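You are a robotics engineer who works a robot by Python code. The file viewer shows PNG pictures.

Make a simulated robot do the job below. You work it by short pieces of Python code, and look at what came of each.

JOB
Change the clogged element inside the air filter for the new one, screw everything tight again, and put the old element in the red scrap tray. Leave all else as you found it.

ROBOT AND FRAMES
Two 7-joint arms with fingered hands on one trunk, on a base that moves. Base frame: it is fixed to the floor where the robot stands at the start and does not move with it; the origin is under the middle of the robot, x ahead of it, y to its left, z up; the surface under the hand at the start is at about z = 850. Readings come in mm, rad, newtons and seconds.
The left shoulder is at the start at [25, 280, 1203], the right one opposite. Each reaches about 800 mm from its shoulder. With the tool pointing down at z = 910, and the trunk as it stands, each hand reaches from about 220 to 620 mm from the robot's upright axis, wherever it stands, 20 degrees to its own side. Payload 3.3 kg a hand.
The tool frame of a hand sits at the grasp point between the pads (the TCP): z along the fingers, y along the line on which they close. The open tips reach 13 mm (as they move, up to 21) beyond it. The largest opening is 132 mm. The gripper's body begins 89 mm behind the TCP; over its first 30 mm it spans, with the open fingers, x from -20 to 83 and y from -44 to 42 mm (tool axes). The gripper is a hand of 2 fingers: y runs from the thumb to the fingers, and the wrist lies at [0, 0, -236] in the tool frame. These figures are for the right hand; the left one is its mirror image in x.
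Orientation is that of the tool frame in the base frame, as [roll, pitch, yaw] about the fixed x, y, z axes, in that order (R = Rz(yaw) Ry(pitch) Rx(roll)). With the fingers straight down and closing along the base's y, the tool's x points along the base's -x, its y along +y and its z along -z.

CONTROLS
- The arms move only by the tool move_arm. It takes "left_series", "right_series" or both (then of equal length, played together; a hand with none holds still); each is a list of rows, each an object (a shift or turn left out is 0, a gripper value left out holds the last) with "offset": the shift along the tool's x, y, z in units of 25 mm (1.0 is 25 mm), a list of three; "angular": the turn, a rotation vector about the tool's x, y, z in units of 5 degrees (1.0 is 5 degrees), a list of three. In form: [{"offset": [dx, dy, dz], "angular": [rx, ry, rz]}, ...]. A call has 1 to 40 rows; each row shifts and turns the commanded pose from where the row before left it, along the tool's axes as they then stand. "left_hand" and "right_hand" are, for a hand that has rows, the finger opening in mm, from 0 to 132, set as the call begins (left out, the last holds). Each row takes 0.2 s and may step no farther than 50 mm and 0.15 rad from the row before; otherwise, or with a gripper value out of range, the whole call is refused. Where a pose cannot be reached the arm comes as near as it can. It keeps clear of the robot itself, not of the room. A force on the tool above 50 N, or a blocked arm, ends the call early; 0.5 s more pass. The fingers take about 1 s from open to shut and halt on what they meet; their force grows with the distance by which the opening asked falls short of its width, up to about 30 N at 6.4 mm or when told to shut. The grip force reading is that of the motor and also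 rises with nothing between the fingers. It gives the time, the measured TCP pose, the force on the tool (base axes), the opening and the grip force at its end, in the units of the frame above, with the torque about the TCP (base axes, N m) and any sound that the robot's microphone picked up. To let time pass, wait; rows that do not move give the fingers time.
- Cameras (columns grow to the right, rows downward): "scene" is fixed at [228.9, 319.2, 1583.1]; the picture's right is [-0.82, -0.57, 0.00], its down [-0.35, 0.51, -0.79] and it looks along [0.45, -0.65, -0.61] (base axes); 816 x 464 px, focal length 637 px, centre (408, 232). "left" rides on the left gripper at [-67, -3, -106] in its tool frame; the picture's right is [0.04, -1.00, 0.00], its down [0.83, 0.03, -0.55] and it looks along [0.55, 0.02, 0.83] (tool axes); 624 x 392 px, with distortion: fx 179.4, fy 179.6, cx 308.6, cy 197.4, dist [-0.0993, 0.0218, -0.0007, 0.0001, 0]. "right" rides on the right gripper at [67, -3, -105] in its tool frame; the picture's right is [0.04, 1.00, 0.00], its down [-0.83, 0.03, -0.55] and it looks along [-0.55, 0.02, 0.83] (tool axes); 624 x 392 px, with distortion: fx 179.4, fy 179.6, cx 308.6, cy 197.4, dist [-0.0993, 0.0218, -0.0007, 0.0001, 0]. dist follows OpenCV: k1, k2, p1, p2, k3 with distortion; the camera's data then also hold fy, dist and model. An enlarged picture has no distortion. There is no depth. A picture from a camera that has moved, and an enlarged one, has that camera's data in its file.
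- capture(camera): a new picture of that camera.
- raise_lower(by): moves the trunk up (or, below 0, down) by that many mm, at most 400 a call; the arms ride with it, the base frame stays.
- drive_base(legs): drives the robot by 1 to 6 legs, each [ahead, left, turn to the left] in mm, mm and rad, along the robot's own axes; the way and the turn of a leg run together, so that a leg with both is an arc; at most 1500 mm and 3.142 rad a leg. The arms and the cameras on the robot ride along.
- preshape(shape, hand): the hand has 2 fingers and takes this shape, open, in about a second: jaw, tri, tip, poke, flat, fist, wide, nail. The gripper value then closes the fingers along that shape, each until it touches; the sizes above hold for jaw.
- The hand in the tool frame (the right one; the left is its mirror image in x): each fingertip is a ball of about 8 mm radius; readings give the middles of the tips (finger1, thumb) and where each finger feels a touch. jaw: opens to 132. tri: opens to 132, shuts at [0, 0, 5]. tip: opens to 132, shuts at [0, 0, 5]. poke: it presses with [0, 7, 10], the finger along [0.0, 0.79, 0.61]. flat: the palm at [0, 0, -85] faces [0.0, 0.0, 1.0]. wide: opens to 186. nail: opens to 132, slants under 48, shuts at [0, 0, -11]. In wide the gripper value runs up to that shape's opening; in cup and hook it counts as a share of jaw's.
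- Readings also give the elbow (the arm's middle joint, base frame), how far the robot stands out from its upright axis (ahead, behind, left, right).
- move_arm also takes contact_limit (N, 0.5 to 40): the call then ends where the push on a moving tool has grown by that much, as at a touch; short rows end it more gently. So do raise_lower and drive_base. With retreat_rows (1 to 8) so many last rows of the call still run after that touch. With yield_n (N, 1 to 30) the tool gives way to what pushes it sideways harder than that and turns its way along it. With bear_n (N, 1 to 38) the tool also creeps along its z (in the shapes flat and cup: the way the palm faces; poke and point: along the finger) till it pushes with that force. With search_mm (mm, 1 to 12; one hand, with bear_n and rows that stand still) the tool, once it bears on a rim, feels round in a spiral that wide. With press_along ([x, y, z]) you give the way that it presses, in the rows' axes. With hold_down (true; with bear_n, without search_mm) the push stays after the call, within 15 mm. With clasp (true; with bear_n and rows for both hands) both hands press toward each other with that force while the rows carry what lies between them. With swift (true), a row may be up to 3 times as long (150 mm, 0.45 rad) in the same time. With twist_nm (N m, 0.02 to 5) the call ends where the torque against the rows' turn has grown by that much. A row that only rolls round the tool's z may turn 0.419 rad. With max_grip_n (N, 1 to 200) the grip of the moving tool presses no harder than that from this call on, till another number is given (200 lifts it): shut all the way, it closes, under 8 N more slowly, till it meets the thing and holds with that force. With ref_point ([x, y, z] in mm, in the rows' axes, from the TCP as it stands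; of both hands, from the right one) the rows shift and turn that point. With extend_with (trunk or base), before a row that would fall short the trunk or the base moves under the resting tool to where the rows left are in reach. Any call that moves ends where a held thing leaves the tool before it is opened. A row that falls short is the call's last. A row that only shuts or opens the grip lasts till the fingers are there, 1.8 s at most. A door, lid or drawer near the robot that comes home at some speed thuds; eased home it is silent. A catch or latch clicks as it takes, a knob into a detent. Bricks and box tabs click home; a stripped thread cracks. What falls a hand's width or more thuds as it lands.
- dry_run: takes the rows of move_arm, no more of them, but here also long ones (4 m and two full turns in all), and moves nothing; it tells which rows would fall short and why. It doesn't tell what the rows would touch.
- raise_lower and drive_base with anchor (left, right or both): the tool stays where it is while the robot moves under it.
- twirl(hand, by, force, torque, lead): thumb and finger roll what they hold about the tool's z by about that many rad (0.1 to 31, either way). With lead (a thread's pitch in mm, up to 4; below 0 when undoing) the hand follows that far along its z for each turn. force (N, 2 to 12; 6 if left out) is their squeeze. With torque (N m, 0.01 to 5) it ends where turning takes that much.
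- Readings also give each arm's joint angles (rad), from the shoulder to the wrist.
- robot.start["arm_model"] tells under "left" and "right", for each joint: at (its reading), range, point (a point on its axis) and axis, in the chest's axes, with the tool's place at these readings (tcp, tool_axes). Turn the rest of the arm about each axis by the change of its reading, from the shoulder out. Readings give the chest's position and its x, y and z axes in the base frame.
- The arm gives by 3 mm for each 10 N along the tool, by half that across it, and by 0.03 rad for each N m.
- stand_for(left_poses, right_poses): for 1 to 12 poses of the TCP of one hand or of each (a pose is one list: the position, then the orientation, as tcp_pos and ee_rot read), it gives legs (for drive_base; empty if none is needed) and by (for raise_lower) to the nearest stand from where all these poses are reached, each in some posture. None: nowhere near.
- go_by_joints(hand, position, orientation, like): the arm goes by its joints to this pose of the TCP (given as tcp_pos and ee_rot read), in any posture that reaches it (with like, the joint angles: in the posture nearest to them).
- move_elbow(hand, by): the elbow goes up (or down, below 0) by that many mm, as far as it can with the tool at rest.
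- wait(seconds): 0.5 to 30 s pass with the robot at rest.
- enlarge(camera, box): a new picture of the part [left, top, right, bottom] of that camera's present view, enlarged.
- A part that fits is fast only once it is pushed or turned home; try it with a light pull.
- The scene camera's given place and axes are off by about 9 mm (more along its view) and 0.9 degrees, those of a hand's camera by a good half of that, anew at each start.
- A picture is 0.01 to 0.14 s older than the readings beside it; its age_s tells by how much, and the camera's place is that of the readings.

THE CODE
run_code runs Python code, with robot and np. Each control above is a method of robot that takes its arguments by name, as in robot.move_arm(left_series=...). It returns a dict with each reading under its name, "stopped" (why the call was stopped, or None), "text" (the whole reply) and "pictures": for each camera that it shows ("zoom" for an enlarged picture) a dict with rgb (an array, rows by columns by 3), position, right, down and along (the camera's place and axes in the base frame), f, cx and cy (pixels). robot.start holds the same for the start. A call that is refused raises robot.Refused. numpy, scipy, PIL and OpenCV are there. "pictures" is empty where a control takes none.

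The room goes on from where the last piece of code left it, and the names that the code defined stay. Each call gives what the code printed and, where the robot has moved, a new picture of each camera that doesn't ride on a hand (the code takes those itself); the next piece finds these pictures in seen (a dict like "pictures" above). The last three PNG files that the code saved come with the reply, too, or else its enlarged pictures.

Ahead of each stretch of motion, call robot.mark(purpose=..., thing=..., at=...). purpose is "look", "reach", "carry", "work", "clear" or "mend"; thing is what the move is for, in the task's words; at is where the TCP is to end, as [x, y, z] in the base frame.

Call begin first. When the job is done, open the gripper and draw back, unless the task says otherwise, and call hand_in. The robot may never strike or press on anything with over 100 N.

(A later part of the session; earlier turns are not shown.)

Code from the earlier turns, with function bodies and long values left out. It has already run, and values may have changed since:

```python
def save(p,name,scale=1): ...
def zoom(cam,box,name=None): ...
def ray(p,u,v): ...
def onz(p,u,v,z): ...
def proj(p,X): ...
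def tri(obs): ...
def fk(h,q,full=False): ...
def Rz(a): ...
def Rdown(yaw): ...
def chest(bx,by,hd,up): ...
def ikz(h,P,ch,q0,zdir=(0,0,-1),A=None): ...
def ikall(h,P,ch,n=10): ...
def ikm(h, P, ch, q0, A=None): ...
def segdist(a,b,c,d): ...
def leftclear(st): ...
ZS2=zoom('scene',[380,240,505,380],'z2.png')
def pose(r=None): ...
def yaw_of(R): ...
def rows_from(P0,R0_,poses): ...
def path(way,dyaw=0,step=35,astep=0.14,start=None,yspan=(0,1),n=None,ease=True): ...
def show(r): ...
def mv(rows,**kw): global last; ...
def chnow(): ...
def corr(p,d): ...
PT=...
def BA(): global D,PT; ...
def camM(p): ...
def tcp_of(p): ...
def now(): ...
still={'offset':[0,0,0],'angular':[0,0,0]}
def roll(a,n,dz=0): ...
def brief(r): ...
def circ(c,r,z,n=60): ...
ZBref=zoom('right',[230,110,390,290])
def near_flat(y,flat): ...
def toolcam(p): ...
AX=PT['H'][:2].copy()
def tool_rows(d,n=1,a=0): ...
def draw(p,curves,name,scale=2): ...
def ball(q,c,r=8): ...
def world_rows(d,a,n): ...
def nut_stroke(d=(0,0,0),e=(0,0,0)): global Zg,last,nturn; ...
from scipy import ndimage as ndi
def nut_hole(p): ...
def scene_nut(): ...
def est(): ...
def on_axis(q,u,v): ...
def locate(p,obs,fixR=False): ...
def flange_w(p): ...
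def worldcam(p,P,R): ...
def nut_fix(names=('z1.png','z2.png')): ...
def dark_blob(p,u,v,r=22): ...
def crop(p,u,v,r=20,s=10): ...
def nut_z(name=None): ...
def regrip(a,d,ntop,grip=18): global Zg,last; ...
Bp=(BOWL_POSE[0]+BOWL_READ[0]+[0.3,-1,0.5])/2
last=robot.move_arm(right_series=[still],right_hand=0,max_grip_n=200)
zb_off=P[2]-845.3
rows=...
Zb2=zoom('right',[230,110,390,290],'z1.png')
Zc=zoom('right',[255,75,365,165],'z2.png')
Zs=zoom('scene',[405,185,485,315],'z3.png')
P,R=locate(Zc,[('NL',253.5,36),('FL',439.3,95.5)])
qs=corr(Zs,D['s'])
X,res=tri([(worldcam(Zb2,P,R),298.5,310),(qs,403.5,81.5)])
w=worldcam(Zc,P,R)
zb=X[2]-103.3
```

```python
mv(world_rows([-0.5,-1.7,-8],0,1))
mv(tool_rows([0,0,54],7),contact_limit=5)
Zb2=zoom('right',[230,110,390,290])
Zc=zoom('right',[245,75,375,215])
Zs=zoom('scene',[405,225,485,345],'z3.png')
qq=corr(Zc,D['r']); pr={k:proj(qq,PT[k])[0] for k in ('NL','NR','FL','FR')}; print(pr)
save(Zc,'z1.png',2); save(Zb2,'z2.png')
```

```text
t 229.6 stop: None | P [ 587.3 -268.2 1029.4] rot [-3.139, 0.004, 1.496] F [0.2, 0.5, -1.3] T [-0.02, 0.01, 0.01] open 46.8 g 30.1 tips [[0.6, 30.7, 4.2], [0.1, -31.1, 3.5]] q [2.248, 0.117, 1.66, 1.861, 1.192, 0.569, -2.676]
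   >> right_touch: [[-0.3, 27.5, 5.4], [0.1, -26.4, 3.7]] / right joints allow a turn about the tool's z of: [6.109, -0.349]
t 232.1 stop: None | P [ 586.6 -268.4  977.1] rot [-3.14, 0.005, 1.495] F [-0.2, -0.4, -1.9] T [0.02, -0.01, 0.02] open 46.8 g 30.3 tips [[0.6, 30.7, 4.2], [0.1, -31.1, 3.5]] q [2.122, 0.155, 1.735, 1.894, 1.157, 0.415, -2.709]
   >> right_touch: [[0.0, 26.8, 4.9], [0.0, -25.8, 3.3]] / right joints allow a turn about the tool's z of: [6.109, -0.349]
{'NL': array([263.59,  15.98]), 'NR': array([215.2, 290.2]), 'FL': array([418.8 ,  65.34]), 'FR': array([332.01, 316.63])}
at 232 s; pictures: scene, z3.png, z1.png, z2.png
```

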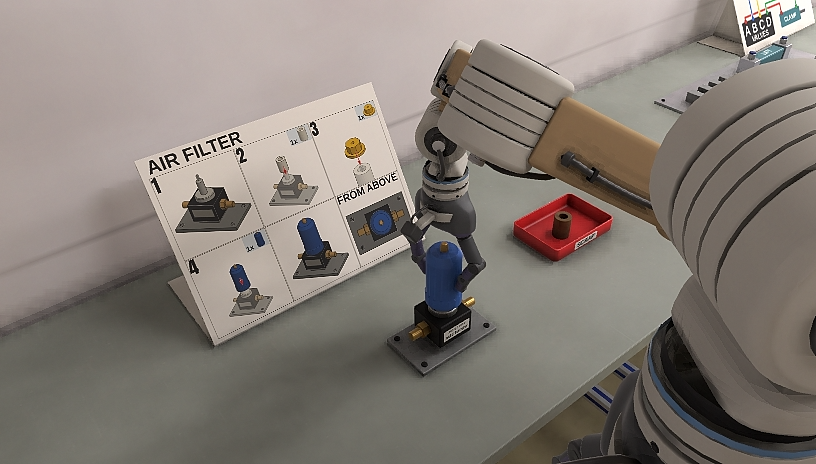

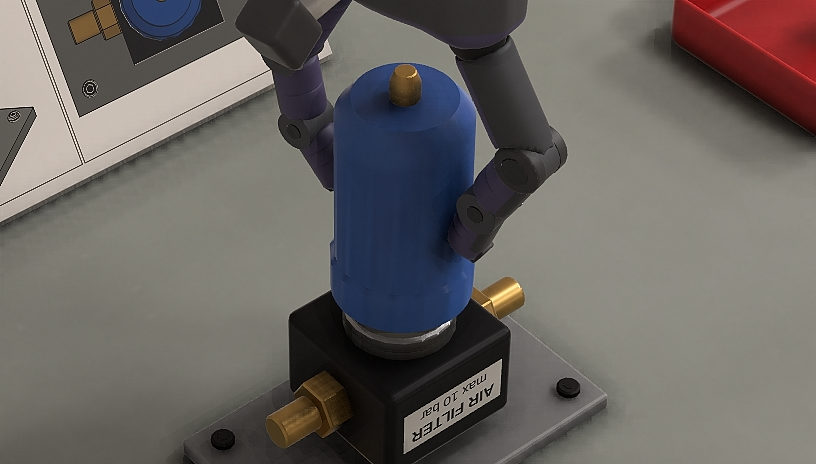

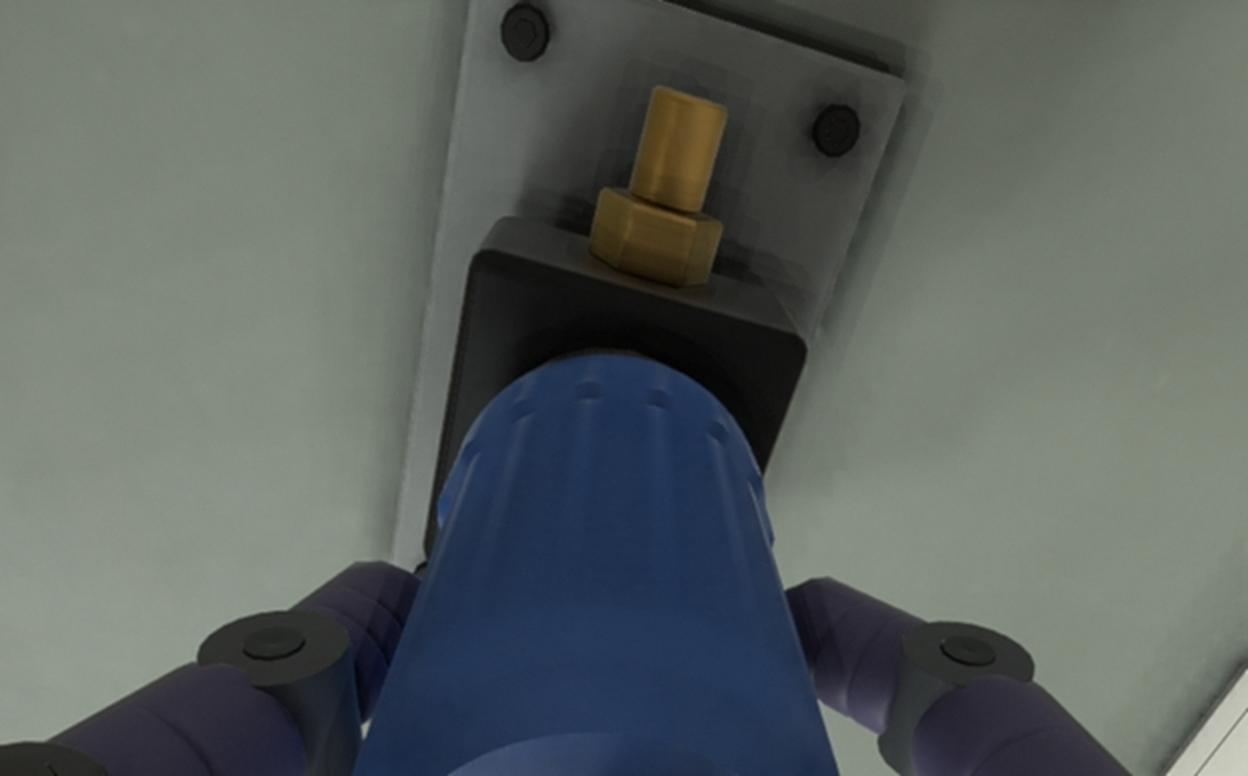

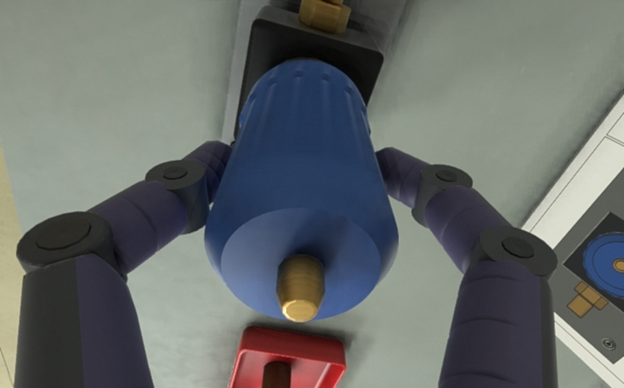

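```python
P,R=locate(Zc,[('NL',262.7,16),('FL',418,65)])
qs=corr(Zs,D['s'])
X,res=tri([(worldcam(Zb2,P,R),298.5,310),(qs,405,70)]); print(P,'nipple',X,res,X[:2]-AX,R.T@(X-P))
bot=P+R@np.array([-0.4,0.3,52.8]); print('bottom',bot,bot[:2]-AX, proj(qs,np.r_[AX,bot[2]]))
err=(bot[:2]-AX+X[:2]-AX)/2; print(err)
c=-0.6*err if np.linalg.norm(err)>0.7 else np.zeros(2)
mv(world_rows([c[0],c[1],-2],0,1)+tool_rows([0,0,12],6),contact_limit=4)
print(est()[0])
Zs=zoom('scene',[405,225,485,345],'z3.png'); Zb3=zoom('right',[230,110,390,290],'z1.png')
```

```text
locate res [ 0.1 -0.2  0.   0.2] shift [ 0.29 -0.05  0.04] [-0.0002, -0.0, 0.0003]
[ 587.41 -270.58  976.72] nipple [ 587.95 -270.48 1029.22] [0.3, 0.3] [ 0.89 -1.02] [ -0.01   0.34 -52.5 ]
bottom [ 587.48 -271.14  923.92] [ 0.42 -1.68] [[399.81 286.06]]
[ 0.65 -1.35]
t 234.1 stop: stopped in row 7 (right hand): the force on the tool changed by as much as was asked; the commanded pose now lies on the row's line, as far along as the tool got | P [ 586.  -267.5  967.1] rot [3.141, 0.005, 1.495] F [0.1, -1.4, -0.7] T [-0.02, -0.04, 0.01] open 46.9 g 29.9 tips [[0.6, 30.7, 4.2], [0.4, -29.5, 4.5]] q [2.119, 0.155, 1.766, 1.904, 1.126, 0.396, -2.716]
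   >> right_touch: [[-0.3, 27.5, 4.9], [0.0, -25.5, 4.0]] / right joints allow a turn about the tool's z of: [6.109, -0.349] / stopped in row 7 (right hand): the force on the tool changed by as much as was asked; the commanded pose now lies on the row's line, as far along as the tool got
[ 586.17 -269.13  967.15]
at 234 s; pictures: scene, z3.png, z1.png
```

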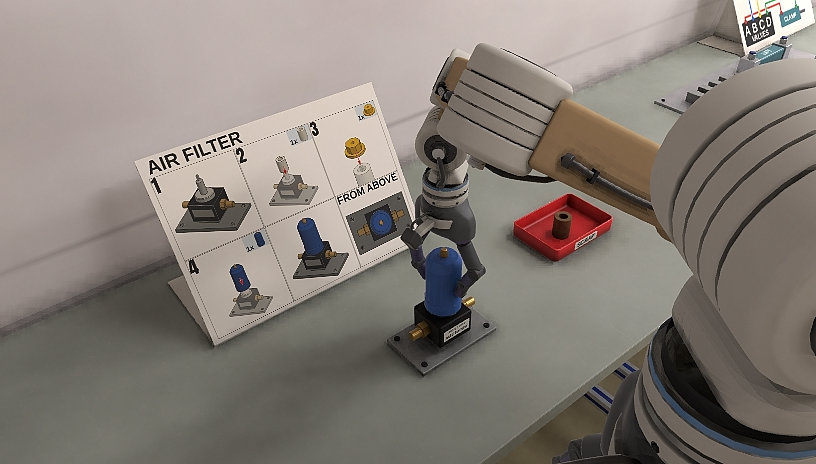

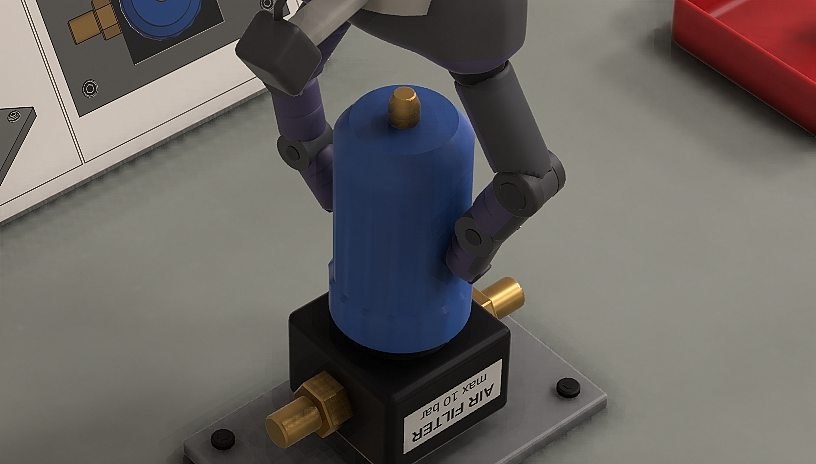

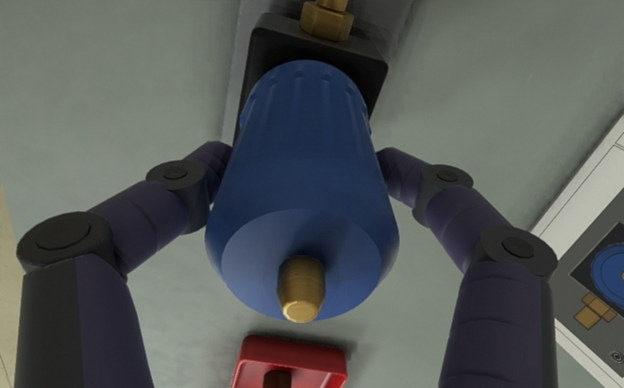

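```python
robot.mark(purpose='work',thing='bowl of the air filter (screw on)',at=[*AX,959])
def bowl_up(name=None):
    p=zoom('scene',[380,240,505,380],name)
    def top(p):
        im=np.asarray(p['rgb']).astype(float)[:90,385:440]; m=(im[...,0]>im[...,2]*1.45)&(im[...,0]>70)
        m=ndi.binary_opening(m); lab,n=ndi.label(m); m=ndi.binary_fill_holes(lab==(np.argmax(np.bincount(lab.ravel())[1:])+1)); ys,xs=np.nonzero(m)
        return xs.mean()+385,ys.mean(),ys.min(),ys.max()
    a,b=top(p),top(ZS2); q=corr(p,D['s']); s=proj(q,[[*AX,1011],[*AX,1012]]); k=s[0,1]-s[1,1]
    return np.round([(b[i]-a[i])/k for i in (1,2,3)],1),round(a[0]-b[0],1)
print(bowl_up())
mv(roll(5.4,15),bear_n=4,twist_nm=0.25); print(est()[0],bowl_up('z1.png'))
bon=5.4
```

```text
(array([9.4, 9.4, 9.4]), np.float64(-0.1))
t 237.5 stop: None | P [ 586.3 -268.4  964.6] rot [-3.139, 0.001, 2.377] F [1.1, -3.8, 1.7] T [0.02, -0.07, 0.04] open 46.9 g 30.3 tips [[0.6, 30.7, 4.2], [0.4, -29.5, 4.5]] q [2.512, 0.304, 2.168, 1.962, 0.435, 0.518, 2.485]
   >> right_touch: [[0.1, 27.3, 5.4], [-0.2, -26.6, 3.5]] / right joints allow a turn about the tool's z of: [0.524, -5.76]
[ 585.86 -269.38  965.19] (array([6.9, 6.6, 6.6]), np.float64(-0.0))
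at 238 s; pictures: scene, z1.png
```

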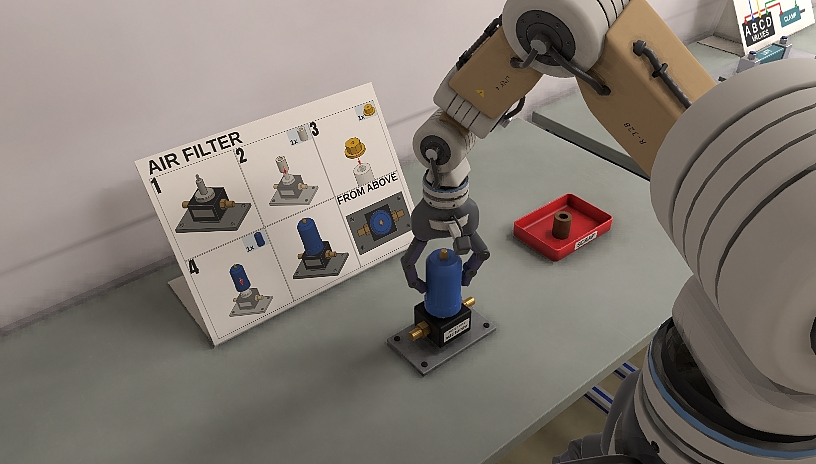

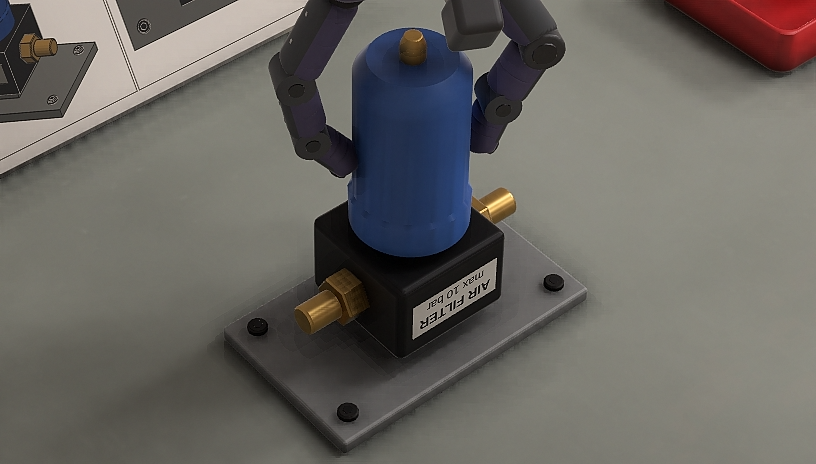

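```python
for k in range(2):
    last=robot.move_arm(right_series=[still,still]+world_rows((0.2,-0.2,0.5) if k==0 else (0,0,0),-5.4,14),right_hand=66)
    last=robot.move_arm(right_series=[still],right_hand=0); brief(last)
    last=robot.move_arm(right_series=roll(5.4,14,2.58),twist_nm=0.25); brief(last); print(est()[0],bowl_up('z1.png'))
    if last['stopped']: break
    bon+=5.4
```

```text
t 244.0 None P [585.8, -267.8, 964.4] yaw 1.497 F [-0.4, 0.2, 0.6] T [0.06, 0.0, -0.05] o 47.7 g 30.1 q7 -2.7 touch [[0.5, 28.0, 4.9], [-0.7, -25.2, 3.3]]
t 247.3 None P [585.8, -268.2, 961.1] yaw 2.38 F [-1.4, -0.5, 0.2] T [0.03, -0.03, 0.05] o 47.0 g 29.7 q7 2.457 touch [[0.8, 26.7, 5.3], [-1.0, -27.0, 4.2]]
[ 585.67 -268.59  961.54] (array([4.3, 3.9, 3.9]), np.float64(-0.1))
t 253.1 None P [586.4, -267.0, 960.3] yaw 1.5 F [-1.0, 0.5, -0.5] T [0.01, -0.06, 0.04] o 47.4 g 30.1 q7 -2.707 touch [[-0.8, 27.0, 5.1], [0.9, -26.4, 3.5]]
t 256.4 None P [585.1, -267.9, 957.1] yaw 2.378 F [-0.1, -2.1, 0.0] T [0.06, -0.08, 0.03] o 47.3 g 30.2 q7 2.463 touch [[-1.3, 26.6, 4.2], [0.5, -26.1, 4.5]]
[ 585.97 -269.05  957.89] (array([1.7, 1.1, 1.7]), np.float64(-0.4))
at 256 s; pictures: scene, z1.png
```

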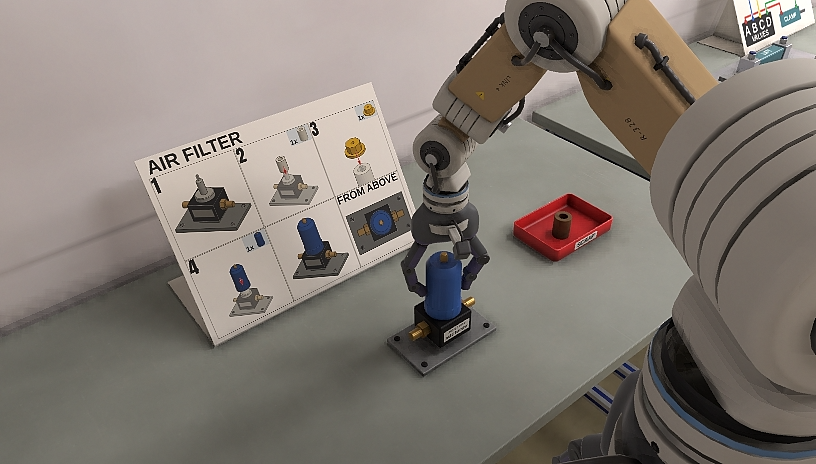

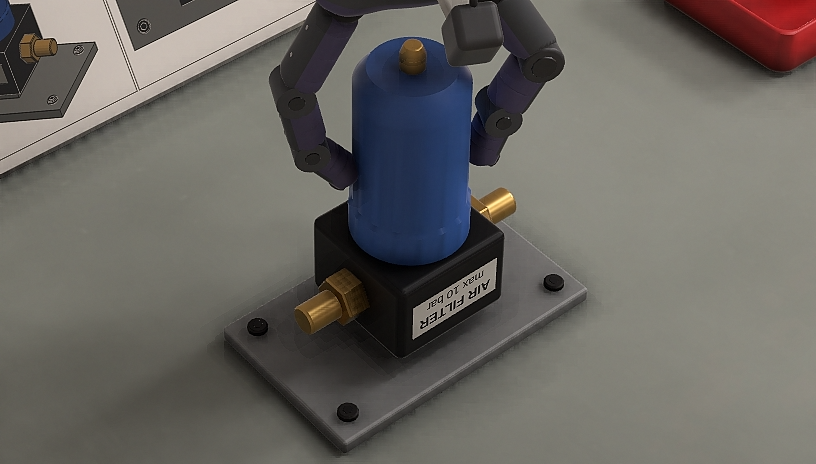

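```python
last=robot.move_arm(right_series=[still,still]+world_rows((0.3,-0.3,1.0),-4.5,12),right_hand=66)
last=robot.move_arm(right_series=[still],right_hand=0); brief(last); y_start=last['right_ee_rot'][2]
ZA=zoom('right',[255,110,365,190],'z1.png')
last=robot.move_arm(right_series=roll(2.6,7,1.25),twist_nm=0.25); brief(last)
if not last['stopped']:
    last=robot.move_arm(right_series=roll(1.4,16,0.6),twist_nm=0.42); show(last)
print('turned',(y_start-last['right_ee_rot'][2])%(2*np.pi),bowl_up('z3.png'))
ZB=zoom('right',[255,110,365,190],'z2.png')
```

```text
t 262.1 None P [587.1, -267.2, 958.3] yaw 0.601 F [-0.9, -0.4, 1.2] T [0.0, -0.03, -0.01] o 46.6 g 30.4 q7 -1.829 touch [[1.5, 28.0, 4.9], [-1.0, -24.8, 3.8]]
t 264.3 stopped in row 7 (right hand): the torque grew by the amount asked; the commanded pose is now the measured one P [588.3, -268.7, 958.3] yaw -1.982 F [0.9, -1.1, 0.6] T [0.0, 0.04, 0.18] o 46.4 g 30.0 q7 0.637 touch [[-0.5, 26.8, 4.9], [-0.4, -25.5, 3.9]]
turned 2.583 (array([0.4, 0. , 0. ]), np.float64(-0.5))
at 264 s; pictures: scene, z1.png, z3.png, z2.png
```

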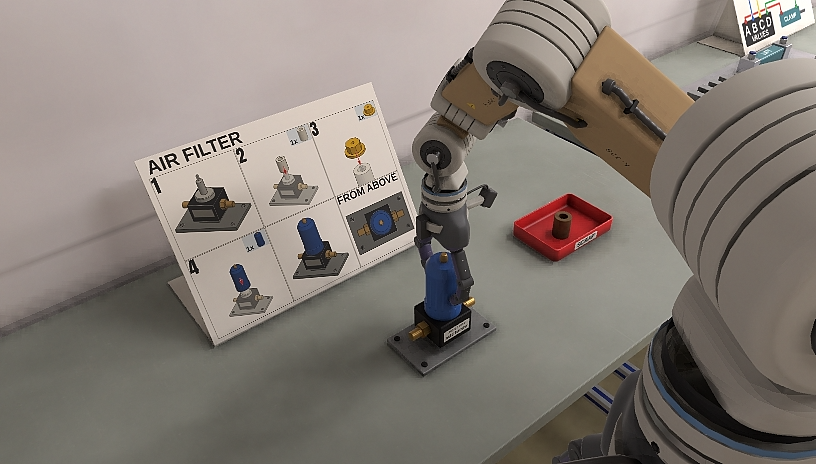

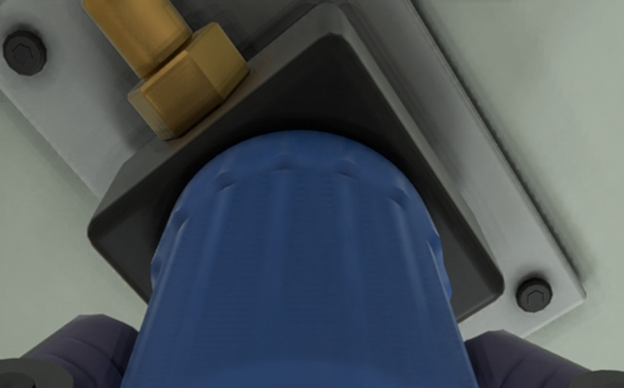

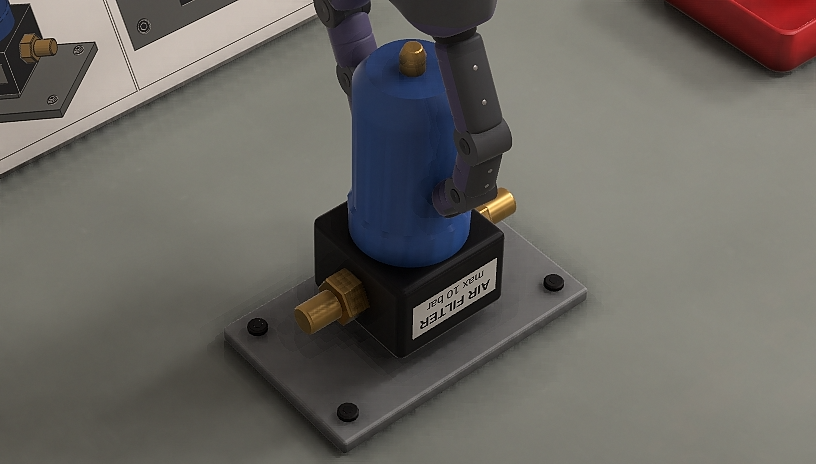

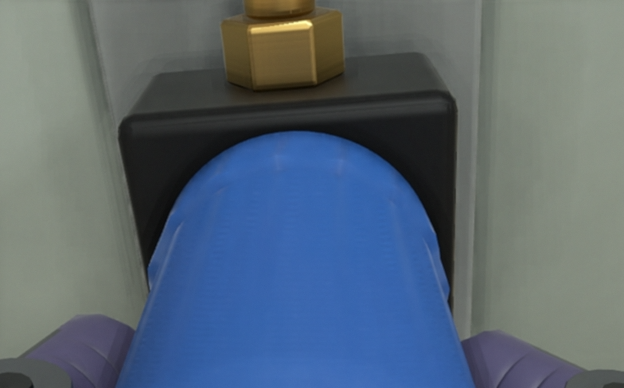

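```python
for k in range(5):
    T=last['right_ft_torque'][2]
    last=robot.move_arm(right_series=roll(0.12 if k==0 else 0.07,2 if k==0 else 1),twist_nm=0.5); show(last)
    if last['stopped'] or last['right_ft_torque'][2]>0.54: break
print('turned',(y_start-last['right_ee_rot'][2])%(2*np.pi),bowl_up('z3.png'))
ZB=zoom('right',[255,110,365,190],'z2.png')
```

```text
t 265.1 stop: None | P [ 588.3 -268.8  958.1] rot [3.137, -0.005, -2.093] F [0.0, -1.8, 1.7] T [-0.01, 0.02, 0.38] open 46.3 g 30.9 tips [[0.4, 32.0, 6.0], [-0.4, -30.0, 3.5]] q [2.37, 0.257, 2.053, 1.934, 0.667, 0.48, 0.745]
   >> right_touch: [[-0.4, 26.8, 4.8], [-0.2, -25.7, 3.5]] / right joints allow a turn about the tool's z of: [2.443, -3.84]
t 265.8 stop: None | P [ 588.3 -268.6  958. ] rot [-3.138, -0.01, -2.154] F [2.0, -0.4, 2.5] T [0.07, 0.05, 0.61] open 46.3 g 29.8 tips [[0.4, 32.0, 6.0], [-0.4, -30.0, 3.5]] q [2.372, 0.251, 2.058, 1.939, 0.654, 0.478, 0.805]
   >> right_touch: [[-0.4, 27.4, 5.0], [0.5, -24.6, 4.0]] / right joints allow a turn about the tool's z of: [2.269, -4.014]
turned 2.755 (array([1.8, 0. , 3.9]), np.float64(-1.5))
at 266 s; pictures: scene, z3.png, z2.png
```

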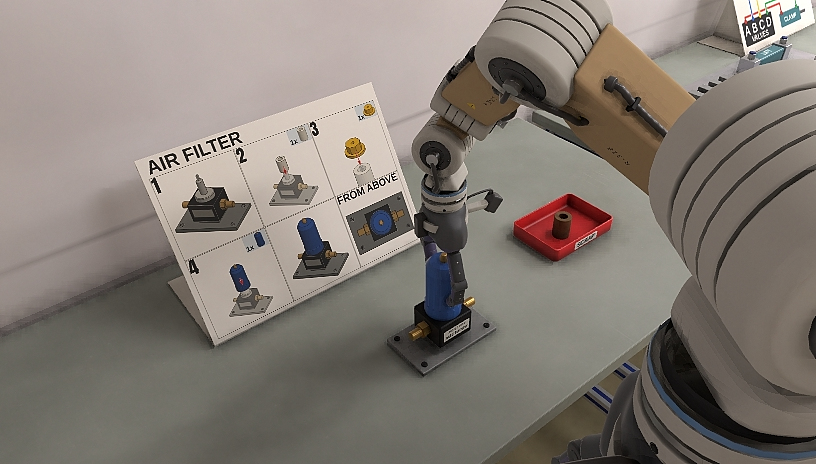

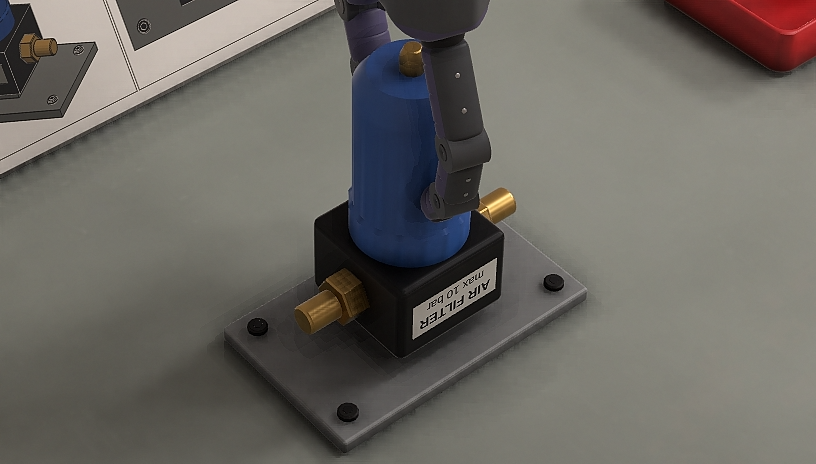

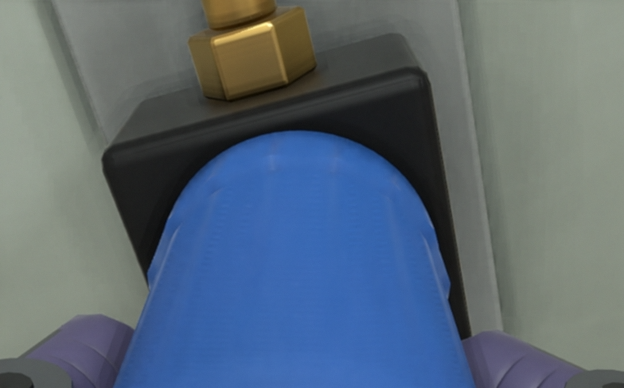

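```python
robot.mark(purpose='clear',thing='bowl of the air filter',at=[520,-350,1120])
last=robot.move_arm(right_series=[still],right_hand=85); brief(last)
P,R=est()
mv(path([[P[0],P[1],1075],[520,-350,1120]],start=(P,R),step=30),right_hand=132)
print(bowl_up('z1.png'))
zoom('scene',[380,180,630,400],'z2.png')
save(robot.capture(camera='right')['pictures']['right'],'r.png',2)
```

```text
t 266.9 None P [586.9, -267.8, 957.5] yaw -2.174 F [0.7, 0.6, -0.4] T [-0.01, -0.01, 0.0] o 81.5 g 0.0 q7 0.819 touch None
t 269.5 stop: None | P [ 520.5 -350.8 1118.1] rot [3.14, 0.005, -2.173] F [-0.3, 0.4, 0.9] T [-0.01, 0.01, -0.01] open 131.6 g 0.1 tips [[0.4, 73.8, 5.0], [0.7, -74.4, 5.0]] q [2.73, 0.047, 1.562, 2.03, 0.777, 0.915, 0.562]
   >> right joints allow a turn about the tool's z of: [2.443, -3.665]
(array([0.1, 0. , 0. ]), np.float64(-0.1))
at 270 s; pictures: scene, z1.png, z2.png, r.png
```

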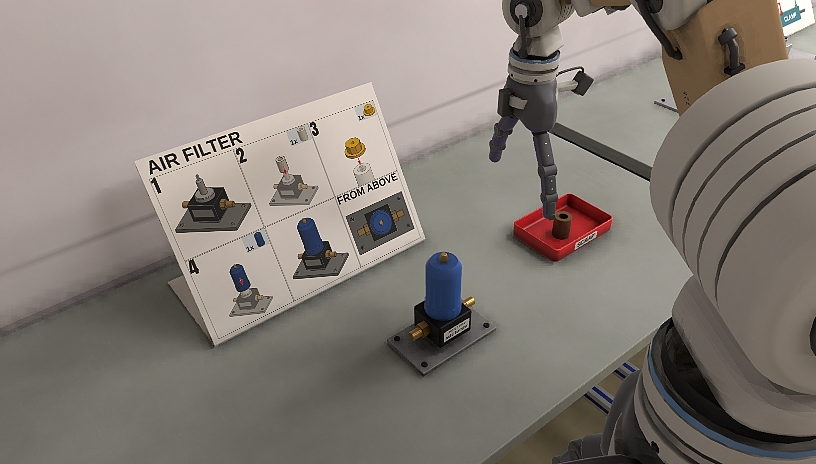

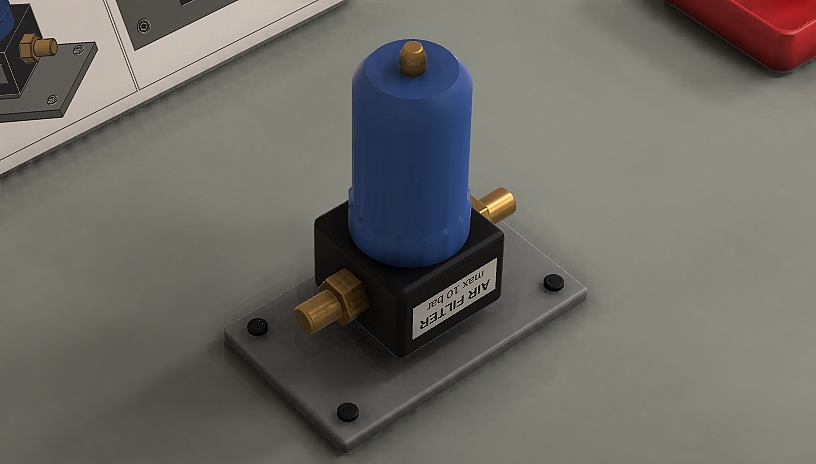

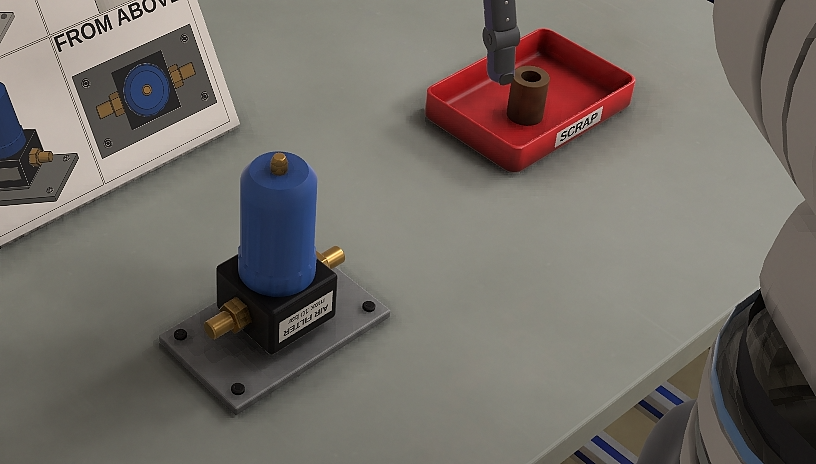

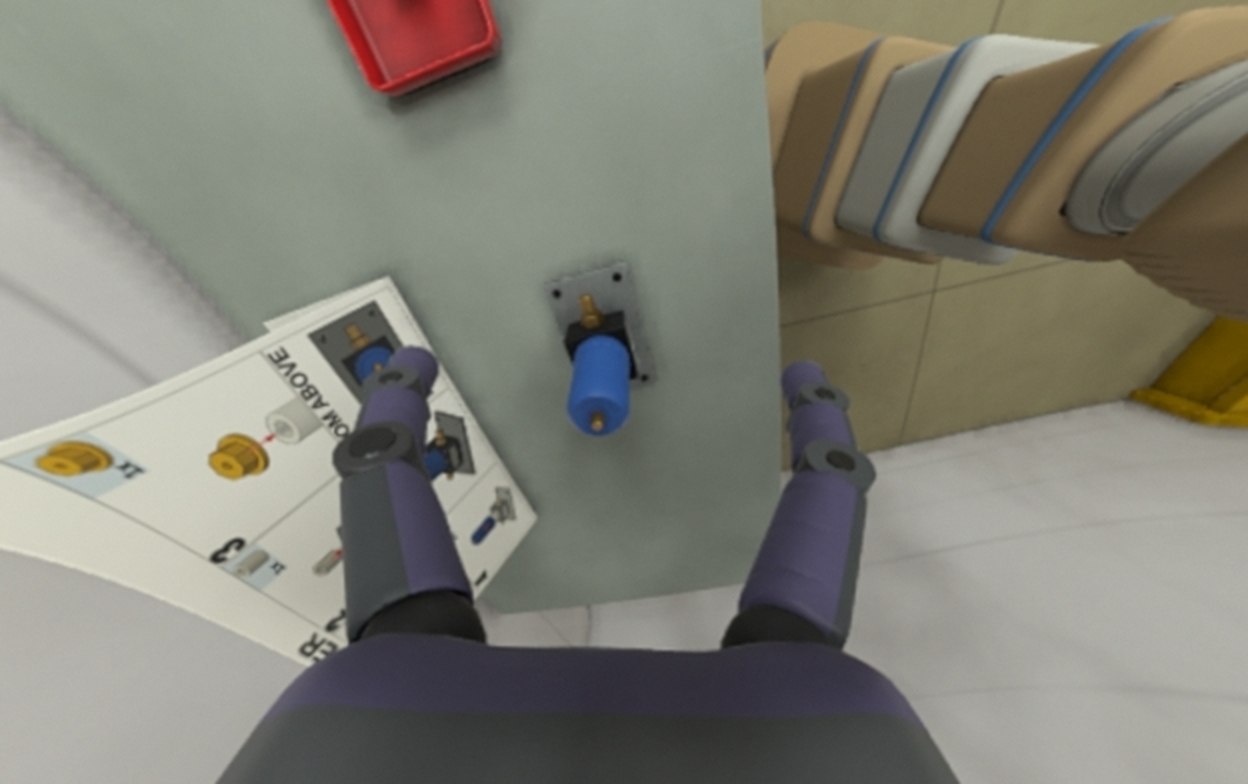

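Request:
hand_in()

```text
Handed in.
```

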